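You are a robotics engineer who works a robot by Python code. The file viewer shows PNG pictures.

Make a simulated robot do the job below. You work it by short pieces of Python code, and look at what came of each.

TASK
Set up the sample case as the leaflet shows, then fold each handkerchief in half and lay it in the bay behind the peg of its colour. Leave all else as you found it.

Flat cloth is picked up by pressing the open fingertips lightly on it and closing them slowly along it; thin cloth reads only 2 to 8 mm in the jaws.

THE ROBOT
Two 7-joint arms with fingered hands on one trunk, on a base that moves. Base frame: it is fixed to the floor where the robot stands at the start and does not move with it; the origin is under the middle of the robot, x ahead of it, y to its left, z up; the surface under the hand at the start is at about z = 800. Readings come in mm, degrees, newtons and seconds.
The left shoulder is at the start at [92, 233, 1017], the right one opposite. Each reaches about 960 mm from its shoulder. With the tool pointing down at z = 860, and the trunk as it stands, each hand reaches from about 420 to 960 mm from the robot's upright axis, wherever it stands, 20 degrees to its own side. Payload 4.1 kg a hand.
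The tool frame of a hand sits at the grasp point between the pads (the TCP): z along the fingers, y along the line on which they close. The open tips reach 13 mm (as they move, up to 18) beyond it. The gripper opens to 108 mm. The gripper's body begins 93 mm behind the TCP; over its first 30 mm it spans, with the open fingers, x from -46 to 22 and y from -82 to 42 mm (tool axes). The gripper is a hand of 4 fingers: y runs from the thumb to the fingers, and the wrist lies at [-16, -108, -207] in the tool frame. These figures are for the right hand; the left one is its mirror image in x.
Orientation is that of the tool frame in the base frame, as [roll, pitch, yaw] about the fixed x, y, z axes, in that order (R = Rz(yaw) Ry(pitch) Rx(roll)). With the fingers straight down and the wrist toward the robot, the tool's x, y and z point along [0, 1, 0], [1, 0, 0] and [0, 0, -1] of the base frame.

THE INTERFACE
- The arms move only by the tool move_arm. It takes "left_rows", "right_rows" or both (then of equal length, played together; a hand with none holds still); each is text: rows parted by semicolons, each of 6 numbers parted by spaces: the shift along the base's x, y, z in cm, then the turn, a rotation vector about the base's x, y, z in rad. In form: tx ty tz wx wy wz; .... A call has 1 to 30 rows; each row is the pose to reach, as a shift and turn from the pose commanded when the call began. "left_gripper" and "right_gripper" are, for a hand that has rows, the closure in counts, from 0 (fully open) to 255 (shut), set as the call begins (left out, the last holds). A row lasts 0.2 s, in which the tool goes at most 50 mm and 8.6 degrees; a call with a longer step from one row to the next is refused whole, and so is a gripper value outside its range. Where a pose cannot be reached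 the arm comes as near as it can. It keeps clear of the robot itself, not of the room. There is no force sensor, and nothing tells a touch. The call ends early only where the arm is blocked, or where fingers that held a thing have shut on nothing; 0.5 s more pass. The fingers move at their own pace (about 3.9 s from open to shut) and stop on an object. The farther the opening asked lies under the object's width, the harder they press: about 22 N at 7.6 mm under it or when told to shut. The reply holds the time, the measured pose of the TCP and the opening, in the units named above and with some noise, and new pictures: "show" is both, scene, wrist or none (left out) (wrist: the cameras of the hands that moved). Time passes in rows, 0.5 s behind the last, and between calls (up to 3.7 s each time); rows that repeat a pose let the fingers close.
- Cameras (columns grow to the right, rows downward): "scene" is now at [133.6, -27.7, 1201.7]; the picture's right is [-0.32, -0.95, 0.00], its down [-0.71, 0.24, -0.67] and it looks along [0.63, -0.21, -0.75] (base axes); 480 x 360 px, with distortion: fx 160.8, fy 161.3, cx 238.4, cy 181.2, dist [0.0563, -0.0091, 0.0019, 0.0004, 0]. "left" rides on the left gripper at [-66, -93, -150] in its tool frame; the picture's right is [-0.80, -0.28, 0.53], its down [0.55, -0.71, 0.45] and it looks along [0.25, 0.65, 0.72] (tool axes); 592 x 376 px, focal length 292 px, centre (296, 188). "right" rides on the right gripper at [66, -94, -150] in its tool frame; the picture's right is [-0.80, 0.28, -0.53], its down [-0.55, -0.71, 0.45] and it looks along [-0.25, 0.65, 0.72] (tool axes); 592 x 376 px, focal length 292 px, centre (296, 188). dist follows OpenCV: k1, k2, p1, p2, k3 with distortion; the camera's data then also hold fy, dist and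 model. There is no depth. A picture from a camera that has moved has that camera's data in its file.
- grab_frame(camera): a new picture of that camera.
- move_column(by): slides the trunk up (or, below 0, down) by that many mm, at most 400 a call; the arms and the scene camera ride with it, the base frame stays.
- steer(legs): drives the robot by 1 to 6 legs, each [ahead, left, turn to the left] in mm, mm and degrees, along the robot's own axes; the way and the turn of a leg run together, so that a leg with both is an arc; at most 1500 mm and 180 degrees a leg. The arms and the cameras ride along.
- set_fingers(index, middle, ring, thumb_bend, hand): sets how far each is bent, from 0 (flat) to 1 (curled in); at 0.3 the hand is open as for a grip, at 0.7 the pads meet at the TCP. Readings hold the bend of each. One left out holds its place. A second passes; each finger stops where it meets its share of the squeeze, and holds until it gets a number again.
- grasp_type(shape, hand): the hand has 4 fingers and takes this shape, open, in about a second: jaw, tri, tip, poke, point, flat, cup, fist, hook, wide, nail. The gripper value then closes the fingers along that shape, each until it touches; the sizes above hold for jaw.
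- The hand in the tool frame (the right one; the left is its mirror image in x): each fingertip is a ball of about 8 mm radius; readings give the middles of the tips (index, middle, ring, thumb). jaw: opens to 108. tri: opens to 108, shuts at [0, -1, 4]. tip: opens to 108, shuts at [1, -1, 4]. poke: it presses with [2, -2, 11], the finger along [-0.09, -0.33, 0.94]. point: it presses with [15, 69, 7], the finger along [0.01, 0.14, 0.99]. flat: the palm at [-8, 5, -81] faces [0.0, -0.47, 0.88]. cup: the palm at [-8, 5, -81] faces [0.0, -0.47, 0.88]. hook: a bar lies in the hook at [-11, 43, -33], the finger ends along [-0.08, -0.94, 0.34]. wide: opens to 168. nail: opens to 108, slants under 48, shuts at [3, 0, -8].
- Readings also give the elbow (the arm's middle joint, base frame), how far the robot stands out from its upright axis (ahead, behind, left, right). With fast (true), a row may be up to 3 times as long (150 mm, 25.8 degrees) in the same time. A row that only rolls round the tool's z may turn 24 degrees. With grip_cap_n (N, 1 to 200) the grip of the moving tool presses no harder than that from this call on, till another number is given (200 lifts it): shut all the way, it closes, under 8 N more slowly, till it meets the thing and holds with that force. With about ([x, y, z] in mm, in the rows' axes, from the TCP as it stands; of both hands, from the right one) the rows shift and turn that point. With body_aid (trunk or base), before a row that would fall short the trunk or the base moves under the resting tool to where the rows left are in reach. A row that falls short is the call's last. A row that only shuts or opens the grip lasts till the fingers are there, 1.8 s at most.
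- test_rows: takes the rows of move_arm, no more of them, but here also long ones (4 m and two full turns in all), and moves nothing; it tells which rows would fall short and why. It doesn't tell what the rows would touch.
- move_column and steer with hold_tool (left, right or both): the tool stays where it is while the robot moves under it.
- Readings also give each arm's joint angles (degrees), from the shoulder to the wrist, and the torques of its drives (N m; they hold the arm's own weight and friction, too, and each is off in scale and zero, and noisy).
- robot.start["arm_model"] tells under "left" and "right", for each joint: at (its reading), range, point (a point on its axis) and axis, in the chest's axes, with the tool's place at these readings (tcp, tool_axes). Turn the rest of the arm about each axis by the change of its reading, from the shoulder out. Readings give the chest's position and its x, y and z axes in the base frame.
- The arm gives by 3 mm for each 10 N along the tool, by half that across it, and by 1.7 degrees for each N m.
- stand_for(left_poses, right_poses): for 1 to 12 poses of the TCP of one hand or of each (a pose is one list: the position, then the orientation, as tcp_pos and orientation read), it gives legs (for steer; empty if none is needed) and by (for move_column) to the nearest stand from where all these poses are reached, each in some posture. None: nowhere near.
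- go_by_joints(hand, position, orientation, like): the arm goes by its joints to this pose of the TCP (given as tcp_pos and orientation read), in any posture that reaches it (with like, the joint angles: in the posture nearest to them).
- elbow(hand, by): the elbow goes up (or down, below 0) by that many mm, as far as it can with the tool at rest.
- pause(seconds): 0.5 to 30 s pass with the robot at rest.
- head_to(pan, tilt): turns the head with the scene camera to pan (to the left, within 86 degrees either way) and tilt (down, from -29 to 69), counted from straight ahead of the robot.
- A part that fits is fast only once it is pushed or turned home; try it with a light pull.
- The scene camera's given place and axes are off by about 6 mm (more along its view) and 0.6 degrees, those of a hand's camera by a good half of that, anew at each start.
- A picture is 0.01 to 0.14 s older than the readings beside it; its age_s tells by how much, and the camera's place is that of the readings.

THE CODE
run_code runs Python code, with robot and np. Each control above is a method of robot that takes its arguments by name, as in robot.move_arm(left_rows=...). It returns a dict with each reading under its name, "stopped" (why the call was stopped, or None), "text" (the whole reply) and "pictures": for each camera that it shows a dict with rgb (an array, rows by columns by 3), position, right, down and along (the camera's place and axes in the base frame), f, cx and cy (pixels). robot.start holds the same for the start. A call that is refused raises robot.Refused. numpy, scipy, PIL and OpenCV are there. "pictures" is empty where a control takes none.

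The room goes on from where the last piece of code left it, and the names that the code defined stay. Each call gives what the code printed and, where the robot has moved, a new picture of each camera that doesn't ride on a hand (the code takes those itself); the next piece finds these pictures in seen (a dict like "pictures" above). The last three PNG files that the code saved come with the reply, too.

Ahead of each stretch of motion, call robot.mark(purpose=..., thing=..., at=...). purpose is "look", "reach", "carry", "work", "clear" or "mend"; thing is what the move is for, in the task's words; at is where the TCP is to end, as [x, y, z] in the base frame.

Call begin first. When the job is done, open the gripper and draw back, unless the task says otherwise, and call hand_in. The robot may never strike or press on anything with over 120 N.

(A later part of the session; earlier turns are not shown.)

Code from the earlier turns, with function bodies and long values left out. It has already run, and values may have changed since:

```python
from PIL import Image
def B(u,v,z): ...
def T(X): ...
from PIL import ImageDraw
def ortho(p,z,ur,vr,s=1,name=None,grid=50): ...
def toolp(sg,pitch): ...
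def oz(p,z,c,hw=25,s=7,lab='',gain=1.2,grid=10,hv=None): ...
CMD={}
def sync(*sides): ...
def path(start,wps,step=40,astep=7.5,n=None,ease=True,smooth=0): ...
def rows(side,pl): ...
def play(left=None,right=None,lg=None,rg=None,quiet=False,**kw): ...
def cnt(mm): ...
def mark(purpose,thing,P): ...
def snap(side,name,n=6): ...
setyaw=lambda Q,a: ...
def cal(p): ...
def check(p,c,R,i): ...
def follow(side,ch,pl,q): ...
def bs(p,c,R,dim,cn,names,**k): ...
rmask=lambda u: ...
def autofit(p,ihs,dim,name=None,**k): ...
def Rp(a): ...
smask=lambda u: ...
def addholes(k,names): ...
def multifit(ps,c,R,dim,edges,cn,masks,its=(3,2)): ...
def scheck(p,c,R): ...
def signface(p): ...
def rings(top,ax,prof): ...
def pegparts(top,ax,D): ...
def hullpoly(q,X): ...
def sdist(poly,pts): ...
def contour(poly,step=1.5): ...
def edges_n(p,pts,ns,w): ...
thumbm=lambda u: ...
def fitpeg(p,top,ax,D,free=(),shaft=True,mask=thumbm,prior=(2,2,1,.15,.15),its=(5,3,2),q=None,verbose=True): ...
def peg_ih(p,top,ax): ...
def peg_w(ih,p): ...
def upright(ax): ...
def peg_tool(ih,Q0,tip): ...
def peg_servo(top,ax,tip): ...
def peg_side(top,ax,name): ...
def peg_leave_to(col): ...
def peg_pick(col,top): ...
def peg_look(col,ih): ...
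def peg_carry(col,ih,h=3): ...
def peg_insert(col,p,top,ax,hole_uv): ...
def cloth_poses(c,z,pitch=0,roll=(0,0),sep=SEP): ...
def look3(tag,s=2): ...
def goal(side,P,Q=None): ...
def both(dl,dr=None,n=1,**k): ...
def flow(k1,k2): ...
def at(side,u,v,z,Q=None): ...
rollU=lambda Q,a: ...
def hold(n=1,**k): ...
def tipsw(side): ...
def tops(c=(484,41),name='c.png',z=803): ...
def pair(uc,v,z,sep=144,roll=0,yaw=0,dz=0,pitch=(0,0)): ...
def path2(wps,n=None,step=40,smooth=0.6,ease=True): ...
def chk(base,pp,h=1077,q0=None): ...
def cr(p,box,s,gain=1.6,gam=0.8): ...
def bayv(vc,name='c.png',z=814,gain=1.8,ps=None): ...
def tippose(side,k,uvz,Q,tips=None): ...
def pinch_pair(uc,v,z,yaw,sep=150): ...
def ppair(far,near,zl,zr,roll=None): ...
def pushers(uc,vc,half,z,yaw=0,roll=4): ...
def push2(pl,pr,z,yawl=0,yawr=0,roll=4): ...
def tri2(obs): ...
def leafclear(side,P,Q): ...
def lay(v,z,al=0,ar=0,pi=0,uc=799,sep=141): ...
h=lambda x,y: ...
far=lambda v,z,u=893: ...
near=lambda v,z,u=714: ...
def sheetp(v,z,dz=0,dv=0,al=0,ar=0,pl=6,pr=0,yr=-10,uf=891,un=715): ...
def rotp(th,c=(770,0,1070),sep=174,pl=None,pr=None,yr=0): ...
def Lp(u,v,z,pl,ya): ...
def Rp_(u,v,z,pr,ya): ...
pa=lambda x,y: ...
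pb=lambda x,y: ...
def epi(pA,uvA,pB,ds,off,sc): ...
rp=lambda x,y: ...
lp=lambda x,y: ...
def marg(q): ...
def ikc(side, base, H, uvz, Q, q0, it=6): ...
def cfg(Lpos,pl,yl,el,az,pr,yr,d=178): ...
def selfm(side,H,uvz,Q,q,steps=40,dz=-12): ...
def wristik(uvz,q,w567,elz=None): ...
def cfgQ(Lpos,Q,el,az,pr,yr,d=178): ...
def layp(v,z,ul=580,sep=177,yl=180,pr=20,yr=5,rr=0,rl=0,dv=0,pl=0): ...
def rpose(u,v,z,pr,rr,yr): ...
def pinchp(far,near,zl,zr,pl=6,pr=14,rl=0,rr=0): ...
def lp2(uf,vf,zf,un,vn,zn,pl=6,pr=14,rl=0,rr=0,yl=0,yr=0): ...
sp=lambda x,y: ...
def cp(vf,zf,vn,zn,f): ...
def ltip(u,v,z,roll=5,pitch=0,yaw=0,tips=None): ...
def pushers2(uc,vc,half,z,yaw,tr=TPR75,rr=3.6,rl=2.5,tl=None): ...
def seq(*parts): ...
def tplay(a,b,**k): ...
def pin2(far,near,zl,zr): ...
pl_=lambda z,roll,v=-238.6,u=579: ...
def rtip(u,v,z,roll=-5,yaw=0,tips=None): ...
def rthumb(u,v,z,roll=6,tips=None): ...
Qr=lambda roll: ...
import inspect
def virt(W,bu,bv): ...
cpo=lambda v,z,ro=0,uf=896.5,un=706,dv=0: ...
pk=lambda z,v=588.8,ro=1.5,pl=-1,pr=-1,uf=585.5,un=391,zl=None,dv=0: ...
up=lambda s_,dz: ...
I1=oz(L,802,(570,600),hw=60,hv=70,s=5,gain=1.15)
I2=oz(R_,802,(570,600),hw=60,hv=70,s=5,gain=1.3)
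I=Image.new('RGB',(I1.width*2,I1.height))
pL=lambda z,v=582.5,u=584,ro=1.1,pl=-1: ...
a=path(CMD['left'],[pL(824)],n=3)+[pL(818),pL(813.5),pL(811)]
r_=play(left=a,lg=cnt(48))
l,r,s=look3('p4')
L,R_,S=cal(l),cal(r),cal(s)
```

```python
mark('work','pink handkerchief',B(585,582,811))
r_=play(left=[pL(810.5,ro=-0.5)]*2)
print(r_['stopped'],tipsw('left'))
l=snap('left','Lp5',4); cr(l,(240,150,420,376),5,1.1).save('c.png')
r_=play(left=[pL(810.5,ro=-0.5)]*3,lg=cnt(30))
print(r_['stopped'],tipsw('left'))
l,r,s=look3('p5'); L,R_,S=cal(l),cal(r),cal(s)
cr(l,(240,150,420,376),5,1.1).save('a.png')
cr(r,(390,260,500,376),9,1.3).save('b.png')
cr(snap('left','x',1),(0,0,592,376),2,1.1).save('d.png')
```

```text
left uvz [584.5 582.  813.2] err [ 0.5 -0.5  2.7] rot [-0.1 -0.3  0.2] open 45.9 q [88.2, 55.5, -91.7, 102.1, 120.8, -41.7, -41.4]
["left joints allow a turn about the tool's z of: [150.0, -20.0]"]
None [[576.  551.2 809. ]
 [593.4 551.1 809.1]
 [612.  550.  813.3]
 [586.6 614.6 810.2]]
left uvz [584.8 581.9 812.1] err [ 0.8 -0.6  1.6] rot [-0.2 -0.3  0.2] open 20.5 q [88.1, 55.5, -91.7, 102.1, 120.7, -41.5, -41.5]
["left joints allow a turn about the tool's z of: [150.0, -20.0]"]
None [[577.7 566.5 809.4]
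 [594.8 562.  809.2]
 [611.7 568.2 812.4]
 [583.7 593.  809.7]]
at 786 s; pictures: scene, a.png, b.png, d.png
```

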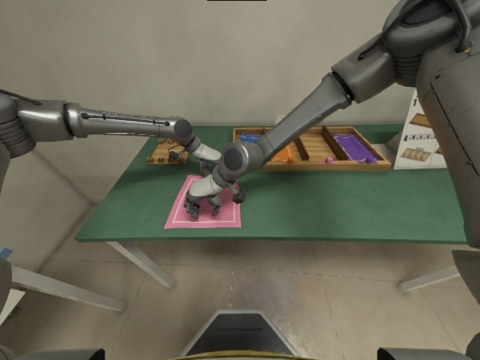

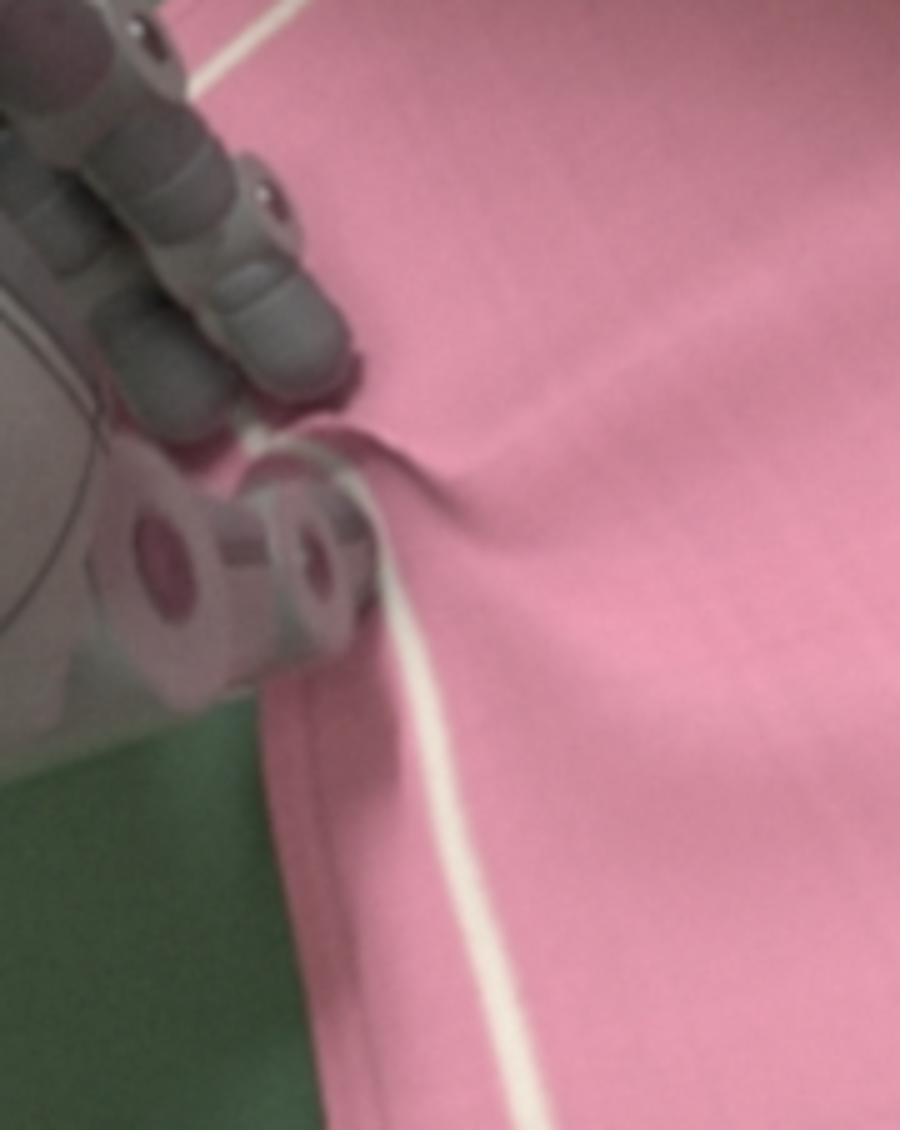

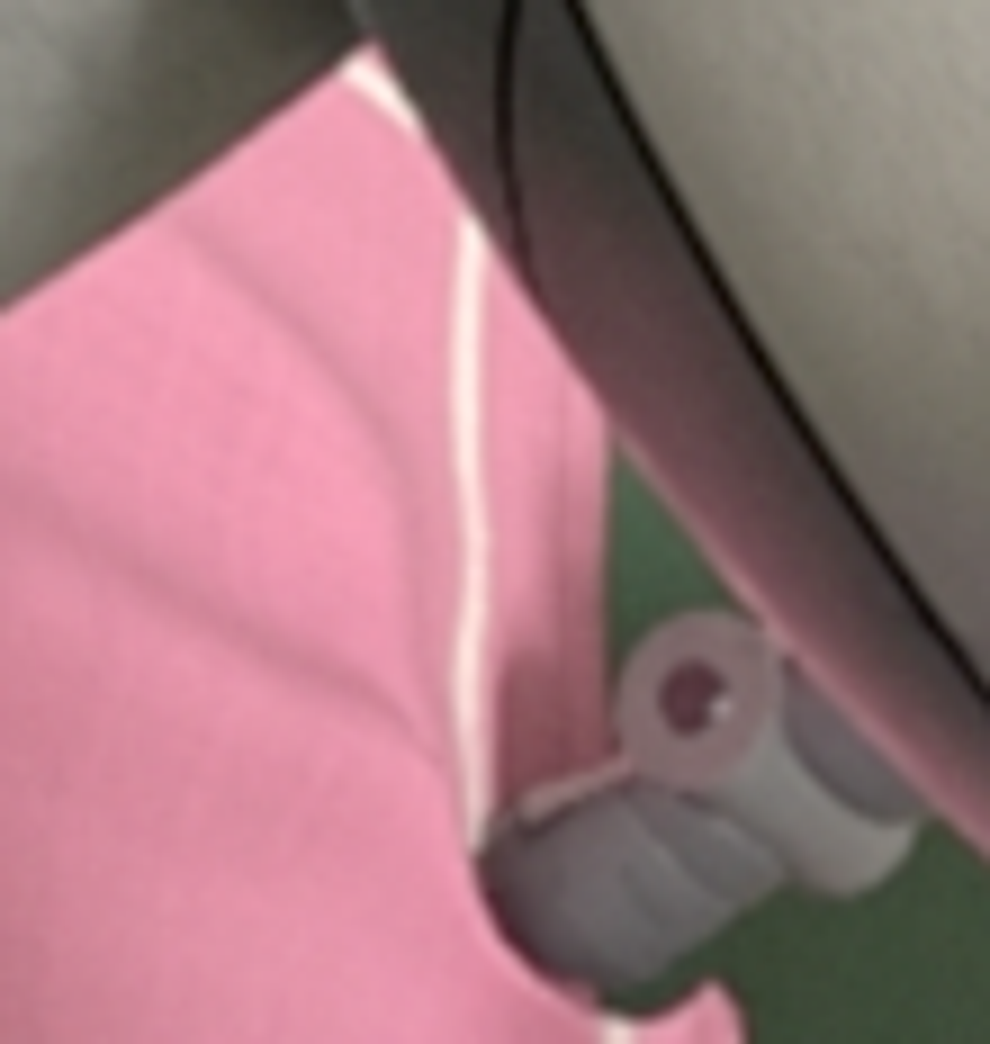

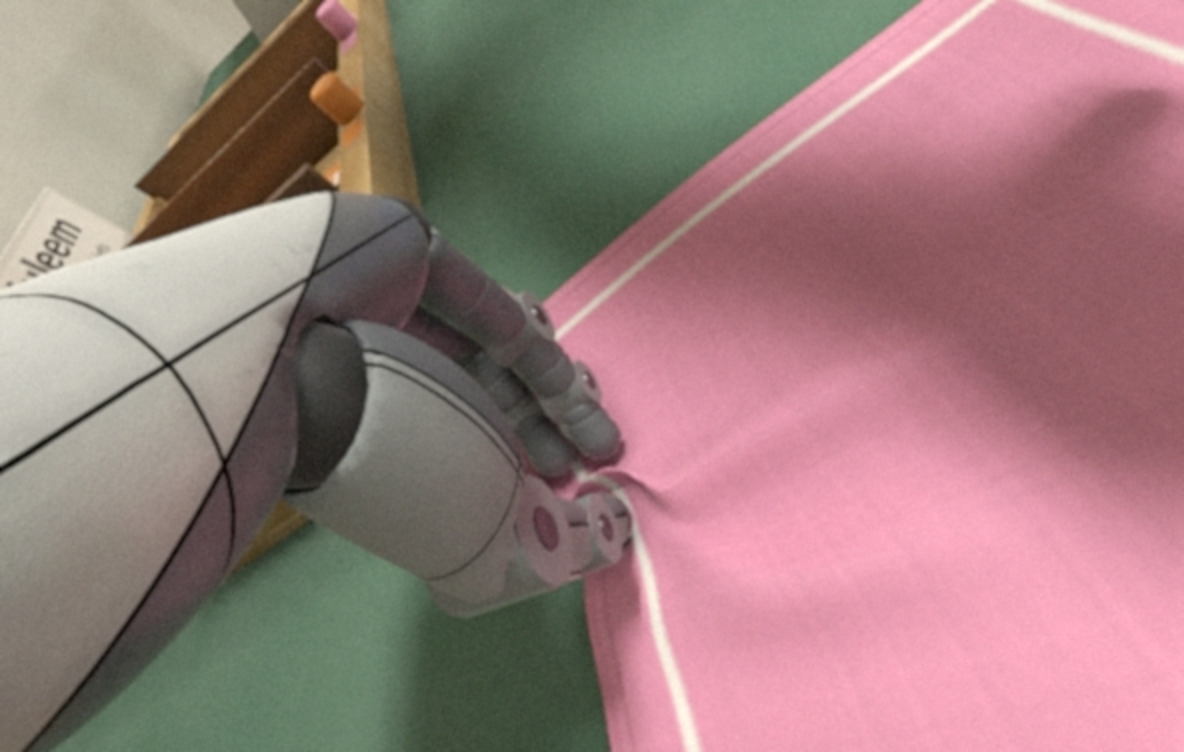

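```python
mark('mend','pink handkerchief',B(564,481,815))
h1=pushers(564,578.5,36.5,838,roll=2.5); h0=pushers(564,578.5,36.5,822,roll=2.5)
print(T(h1[0][0]),T(h1[1][0]))
lft=[pL(816,ro=0),pL(828,ro=0),pL(845,ro=0)]
a=lft+path(lft[-1],[(B(580,660,858),h1[0][1]),h1[0]],n=11,smooth=0.5)
b=[CMD['right']]+path(CMD['right'],[(B(410,490,858),h1[1][1]),(B(520,478,856),h1[1][1]),h1[1]],n=13,smooth=0.6)
a+=path(a[-1],[h0[0]],n=3,ease=False); b+=path(b[-1],[h0[1]],n=3,ease=False)
# left grip opens only once the tips are off the cloth
tst=robot.test_rows(left_rows=rows('left',a),right_rows=rows('right',b))['text']; print(tst[:200])
play(left=a[:2],right=b[:2],rg=0,quiet=True)
r_=play(left=a[2:],right=b[2:],lg=0)
print(r_['stopped'],tipsw('left'),tipsw('right'))
l,r,s=look3('p6'); L,R_,S=cal(l),cal(r),cal(s)
oz(S,801.5,(486,603),hw=150,hv=150,s=4,gain=1.2).save('c.png')
```

```text
[563.8 675.8 844.7] [563.8 481.2 844.7]
every row is in reach
left fingertips at the last pose, as now bent (base frame): [[757.0, 417.0, 825.0], [772.0, 406.0, 825.0], [790.0, 406.0, 828.0], [774.0, 442.0, 827.0]]
right fingertips at the l
["left joints allow a turn about the tool's z of: [150.0, -20.0]", "right joints allow a turn about the tool's z of: [50.0, -90.0]"]
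left uvz [564.3 675.8 829. ] err [0.5 0.  0.3] rot [ 0.  -0.2  0.2] open 104.2 q [86.9, 67.5, -90.6, 107.5, 122.4, -46.5, -47.6]
right uvz [564.4 480.3 827.9] err [ 0.6 -1.  -0.8] rot [ 0.1 -0.2 -0.2] open 107.9 q [100.3, 42.9, -116.2, 88.1, -28.7, 31.9, 113.0]
["left joints allow a turn about the tool's z of: [160.0, -20.0]", "right joints allow a turn about the tool's z of: [40.0, -310.0]"]
None [[555.9 615.3 822.4]
 [574.  613.7 822.6]
 [591.5 613.8 826.5]
 [571.2 737.5 829.8]] [[556.1 540.  822.7]
 [573.9 541.4 820.6]
 [591.4 542.4 825.8]
 [572.  419.9 828.8]]
at 790 s; pictures: scene, a.png, b.png, c.png
```

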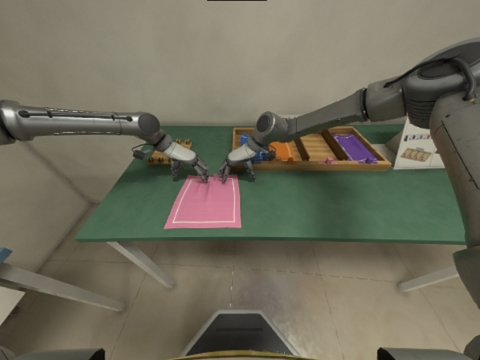

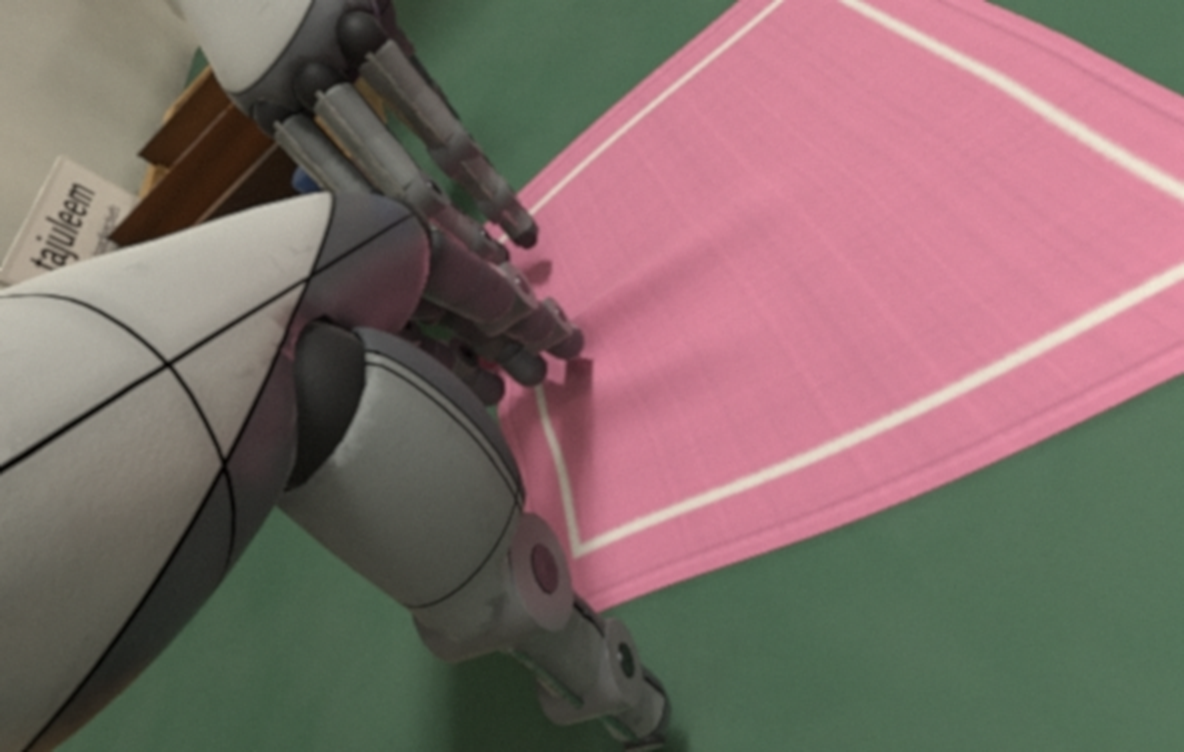

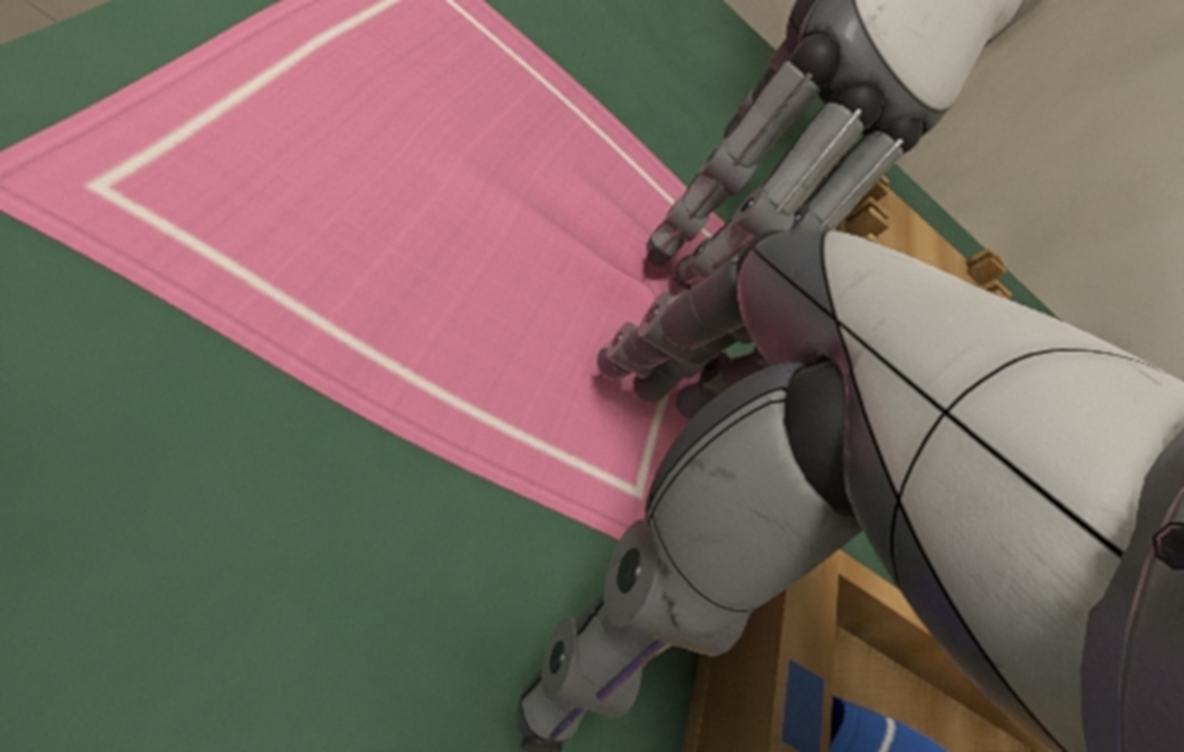

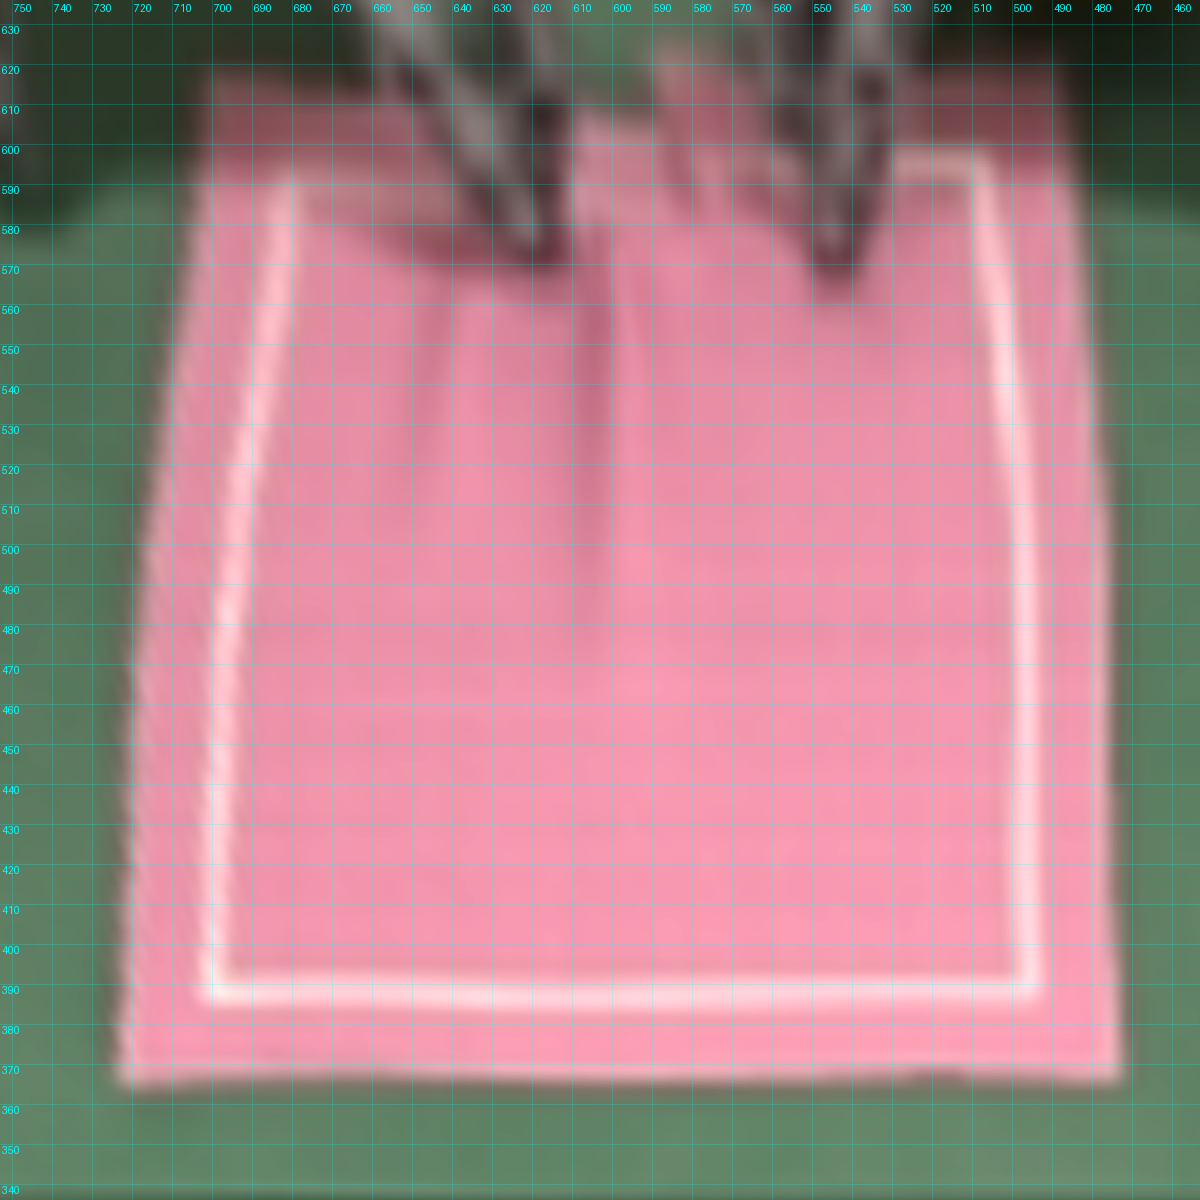

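```python
mark('work','pink handkerchief',B(564,497,813))
PZ=lambda uc,vc,hf,z:pushers(uc,vc,hf,z,roll=2.5)
A,Bb=seq(([PZ(564,582.5,32.5,815),PZ(564,582.5,32.5,806.8)],dict(n=4,smooth=0)),([PZ(564,582.5,24,806.8)],dict(n=5)))
r_=tplay(A,Bb)
print(r_['stopped'],tipsw('left'),tipsw('right'))
l,r,s=look3('p7'); L,R_,S=cal(l),cal(r),cal(s)
oz(S,801.5,(486,603),hw=150,hv=150,s=4,gain=1.2).save('c.png')
```

```text
9 rows
left uvz [565.  668.1 815.1] err [1.2 0.8 1.6] rot [-0.4 -0.4  0.2] open 103.8 q [85.4, 66.2, -90.6, 107.2, 120.9, -44.9, -47.2]
right uvz [564.3 497.  815. ] err [ 0.5 -0.7  1.5] rot [ 0.5 -0.4 -0.3] open 105.4 q [99.3, 40.4, -116.1, 86.7, -28.5, 30.3, 113.3]
["left joints allow a turn about the tool's z of: [160.0, -20.0]", "right joints allow a turn about the tool's z of: [50.0, -310.0]"]
None [[556.7 607.5 808.9]
 [575.5 606.5 809. ]
 [592.2 606.  813.1]
 [571.9 729.7 815.5]] [[556.1 556.8 810.2]
 [574.9 558.9 808.6]
 [591.4 559.2 813.4]
 [571.7 436.7 815.5]]
at 793 s; pictures: scene, a.png, b.png, c.png
```

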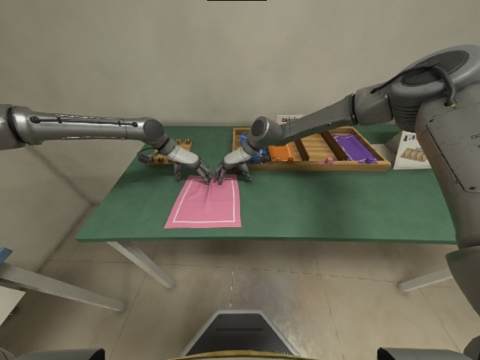

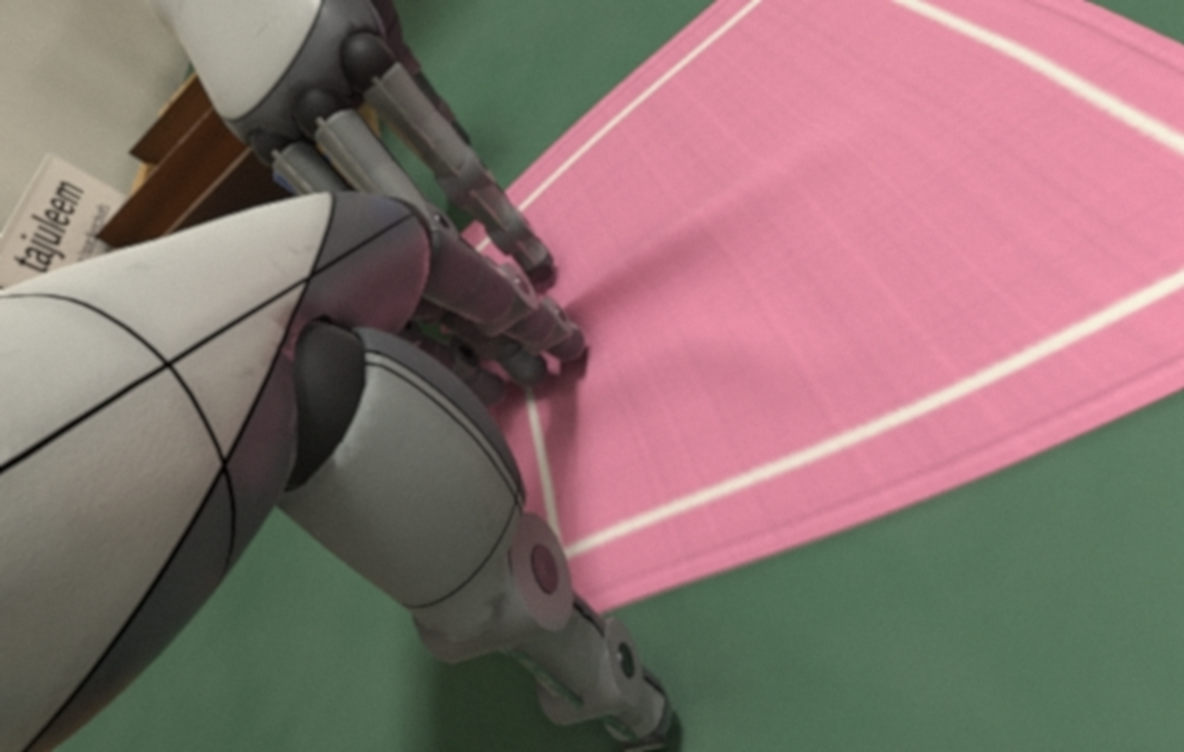

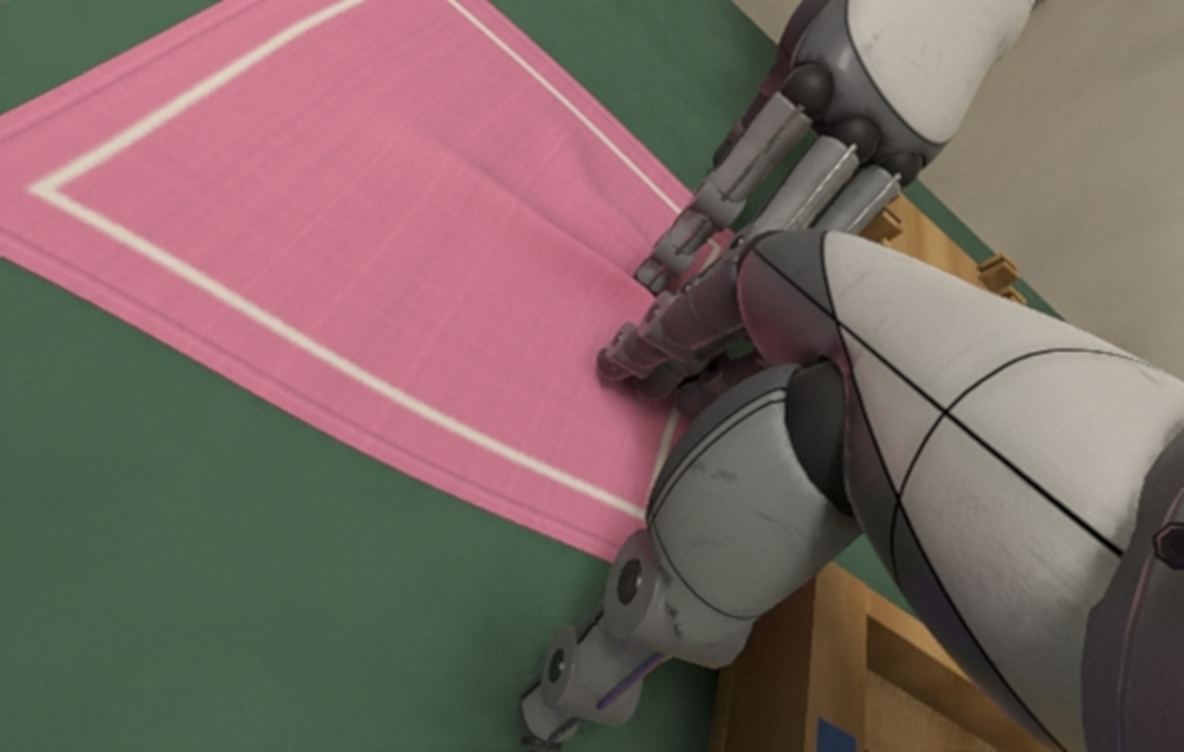

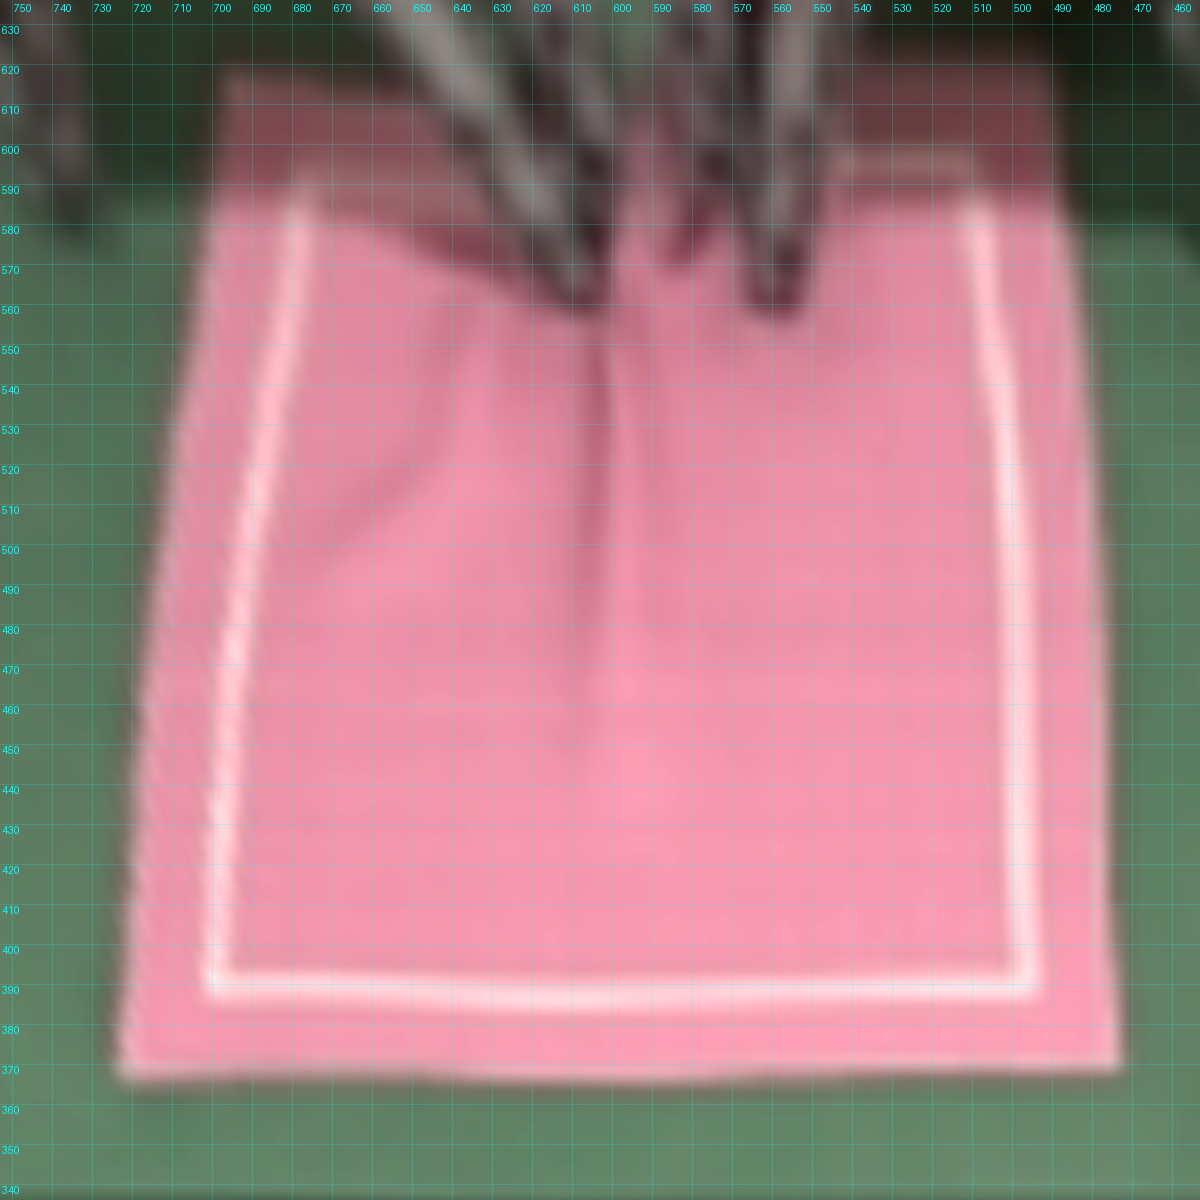

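```python
def enh(I,k=5):
    a=np.asarray(I.convert('RGB')).astype(float); m=np.median(a[...,0]); g=np.clip(128+(a[...,0]-m)*k,0,255)
    return Image.fromarray(g.astype(np.uint8))
def ozg(p,z,c,hw,hv,s,k=4):
    ur=(c[0]-hw,c[0]+hw);vr=(c[1]-hv,c[1]+hv)
    im=ortho(p,z,ur,vr,s).astype(float).mean(2); m=np.median(im[im>5]); g=np.clip(128+(im-m)*k,0,255).astype(np.uint8)
    I=Image.fromarray(g).convert('RGB'); d=ImageDraw.Draw(I,'RGBA')
    for u in np.arange(np.ceil(ur[0]/20)*20,ur[1],20):
        y=(ur[1]-u)*s; d.line([(0,y),(I.width,y)],fill=(0,255,255,70)); d.text((2,y),str(int(u)),fill=(255,255,0,255))
    for v in np.arange(np.ceil(vr[0]/10)*10,vr[1],10):
        x=(vr[1]-v)*s; d.line([(x,0),(x,I.height)],fill=(0,255,255,70)); d.text((x+2,2),str(int(v)),fill=(255,255,0,255))
    return I
def side(*Is):
    I=Image.new('RGB',(sum(i.width for i in Is),max(i.height for i in Is))); x=0
    for i in Is: I.paste(i,(x,0)); x+=i.width
    return I
side(*[ozg(p,802,(490,595),130,60,4) for p in (L,R_,S)]).save('a.png')
print(T(L['position']),T(R_['position']),T(S['position']))
```

```text
[498.5 756.7 964.8] [494.6 407.7 974.6] [ 103.2  480.1 1285.3]
at 793 s; pictures: a.png
```

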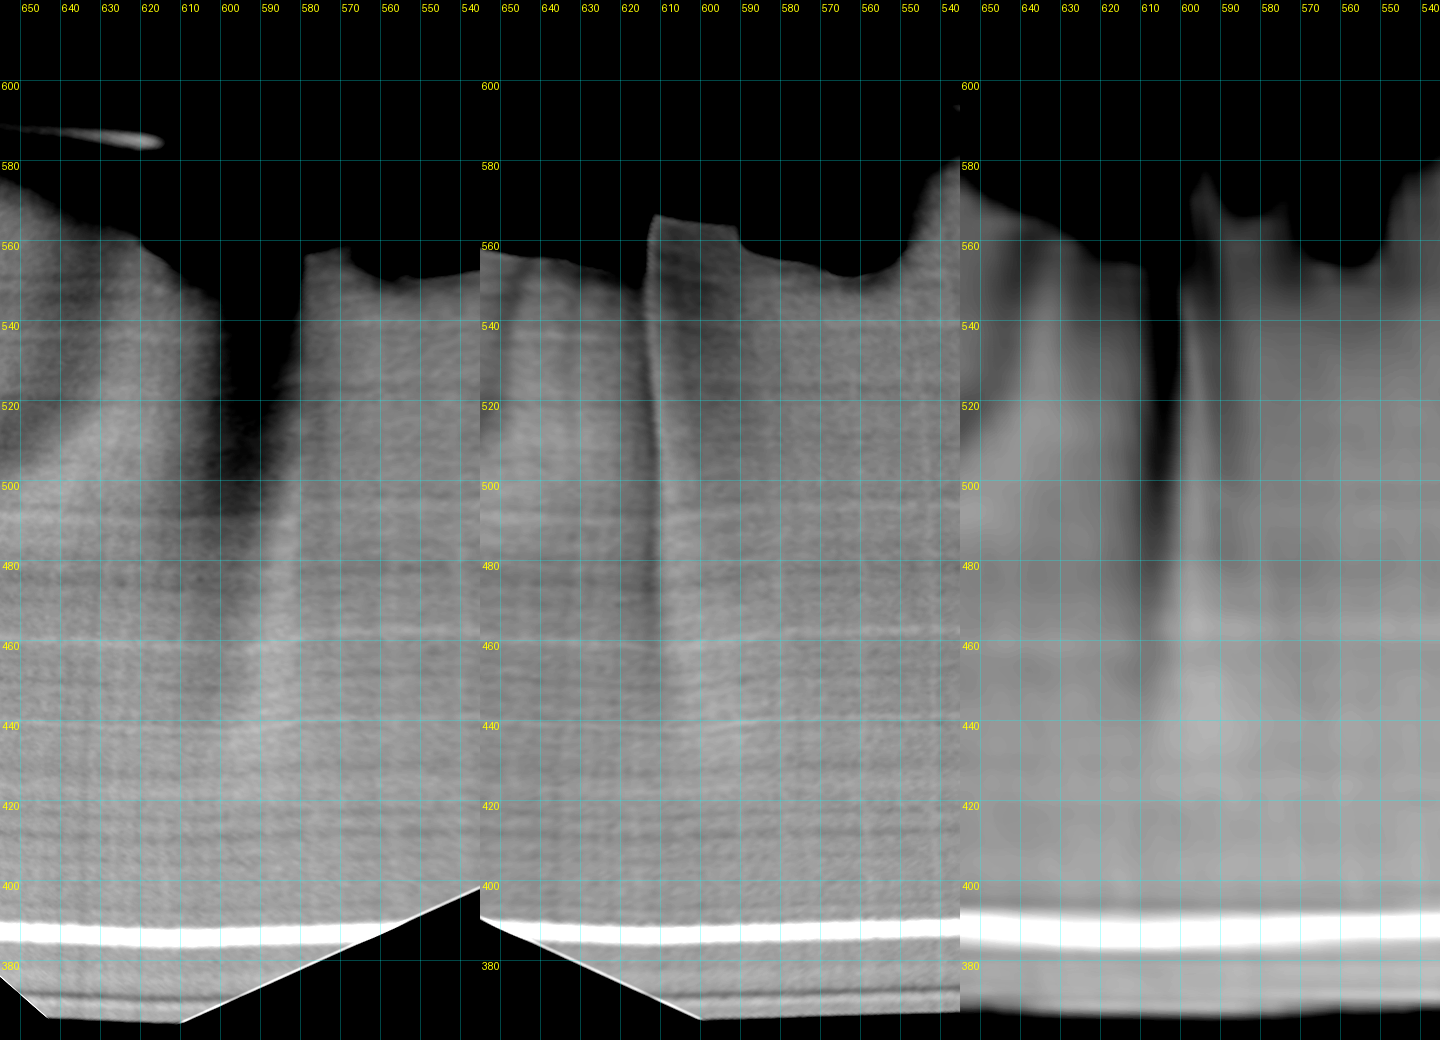

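```python
mark('work','pink handkerchief',B(440,511,813))
A,Bb=seq(([PZ(564,583,25,820),PZ(540,590,38,828),PZ(450,596,43,826),PZ(445,596,43,816)],dict(step=24,smooth=0.4)),
         ([PZ(445,596,43,806.8)],dict(n=2,ease=False)),([PZ(445,596,24,806.8)],dict(n=7)))
r_=tplay(A,Bb)
print(r_['stopped'],tipsw('left'),tipsw('right'))
l,r,s=look3('p8'); L,R_,S=cal(l),cal(r),cal(s)
oz(S,801.5,(486,603),hw=150,hv=150,s=4,gain=1.2).save('c.png')
```

```text
17 rows
left uvz [445.4 681.8 815.3] err [0.6 1.1 1.8] rot [-0.5 -0.4  0.3] open 104.2 q [87.0, 79.2, -97.3, 132.1, 107.7, -35.6, -33.3]
right uvz [445.1 510.4 815.1] err [ 0.3 -0.8  1.6] rot [ 0.6 -0.4 -0.3] open 105.4 q [108.0, 41.4, -124.2, 109.4, -34.4, 12.2, 125.7]
["left joints allow a turn about the tool's z of: [180.0, -10.0]", "right joints allow a turn about the tool's z of: [70.0, -360.0]"]
None [[437.2 621.2 809.2]
 [456.  619.7 808.2]
 [472.8 619.8 813.4]
 [452.2 743.5 815.6]] [[436.9 570.2 810.4]
 [455.1 575.9 808.4]
 [472.2 572.5 813.6]
 [452.5 450.  815.5]]
at 798 s; pictures: scene, a.png, b.png, c.png
```

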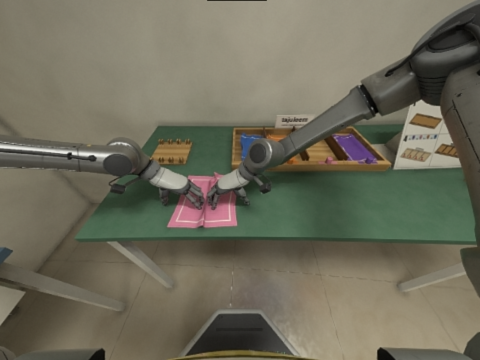

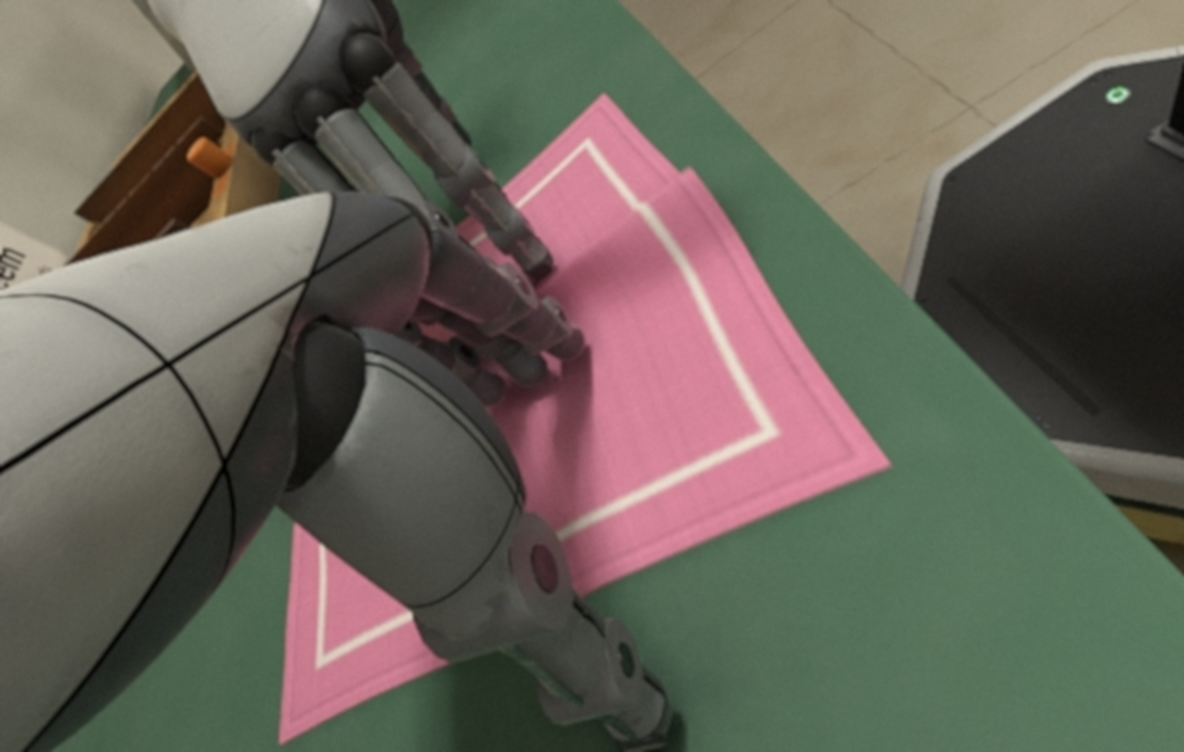

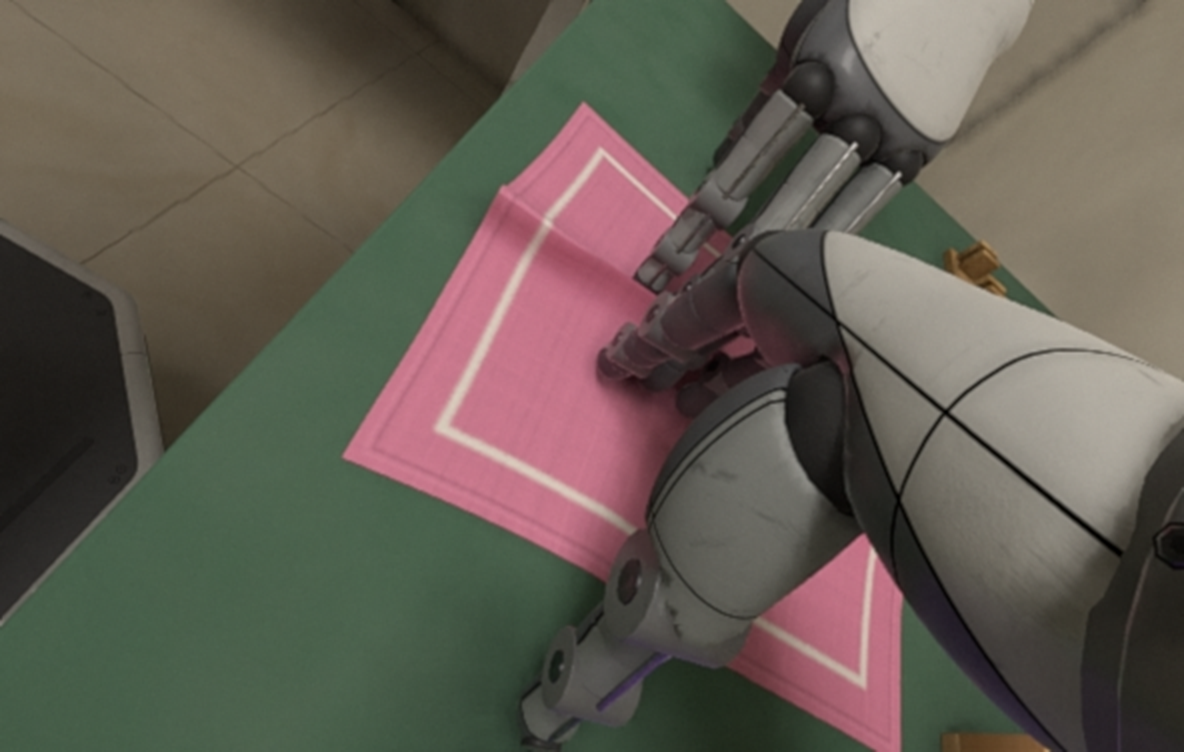

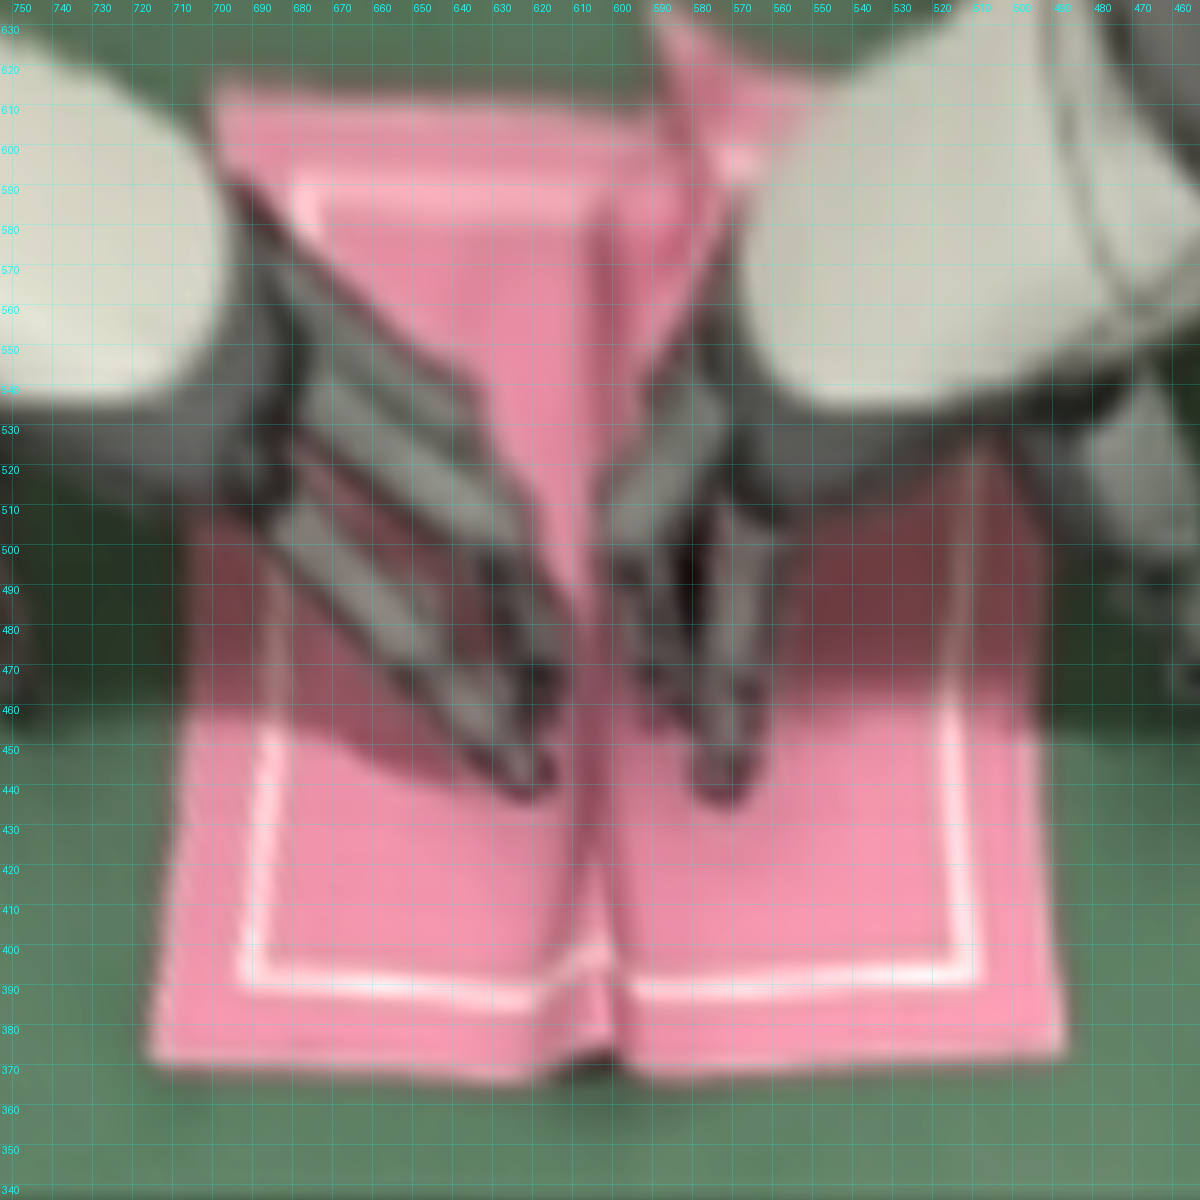

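```python
print(tri2([(L,h(640,205)),(R_,h(545,222))]),tri2([(L,h(690,168)),(R_,h(503,186))]))
mark('work','pink handkerchief',B(395,515,813))
A,Bb=seq(([PZ(445,596,25,820),PZ(425,599,34,826),PZ(398,600.5,38,822),PZ(397,600.5,38,815)],dict(step=20,smooth=0.4)),
         ([PZ(397,600.5,38,806.8)],dict(n=2,ease=False)),([PZ(397,600.5,24,806.8)],dict(n=6)))
r_=tplay(A,Bb)
print(r_['stopped'],tipsw('left'),tipsw('right'))
l,r,s=look3('p9'); L,R_,S=cal(l),cal(r),cal(s)
oz(S,801.5,(486,603),hw=150,hv=150,s=4,gain=1.2).save('c.png')
```

```text
(array([385.5, 597. , 823.3]), [array([ 1.1, -0.8]), array([1. , 0.7])]) (array([364.7, 598.3, 823.8]), [array([ 0.2, -0.2]), array([0.2, 0.2])])
14 rows
left uvz [397.5 685.8 814.9] err [0.7 0.5 1.4] rot [-0.4 -0.3  0.3] open 104.2 q [86.8, 83.9, -100.0, 140.9, 99.9, -33.5, -26.9]
right uvz [397.1 514.4 815.3] err [ 0.3 -1.3  1.8] rot [ 0.7 -0.4 -0.3] open 105.4 q [112.7, 39.4, -128.6, 117.5, -34.8, 3.8, 129.4]
["left joints allow a turn about the tool's z of: [180.0, -10.0]", "right joints allow a turn about the tool's z of: [60.0, -360.0]"]
None [[389.3 625.3 808.7]
 [407.  621.3 808.7]
 [424.9 623.8 812.9]
 [404.3 747.5 815.3]] [[388.7 573.2 808.4]
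 [407.4 575.5 808.5]
 [424.3 576.5 813.9]
 [404.6 454.  815.5]]
at 801 s; pictures: scene, a.png, b.png, c.png
```

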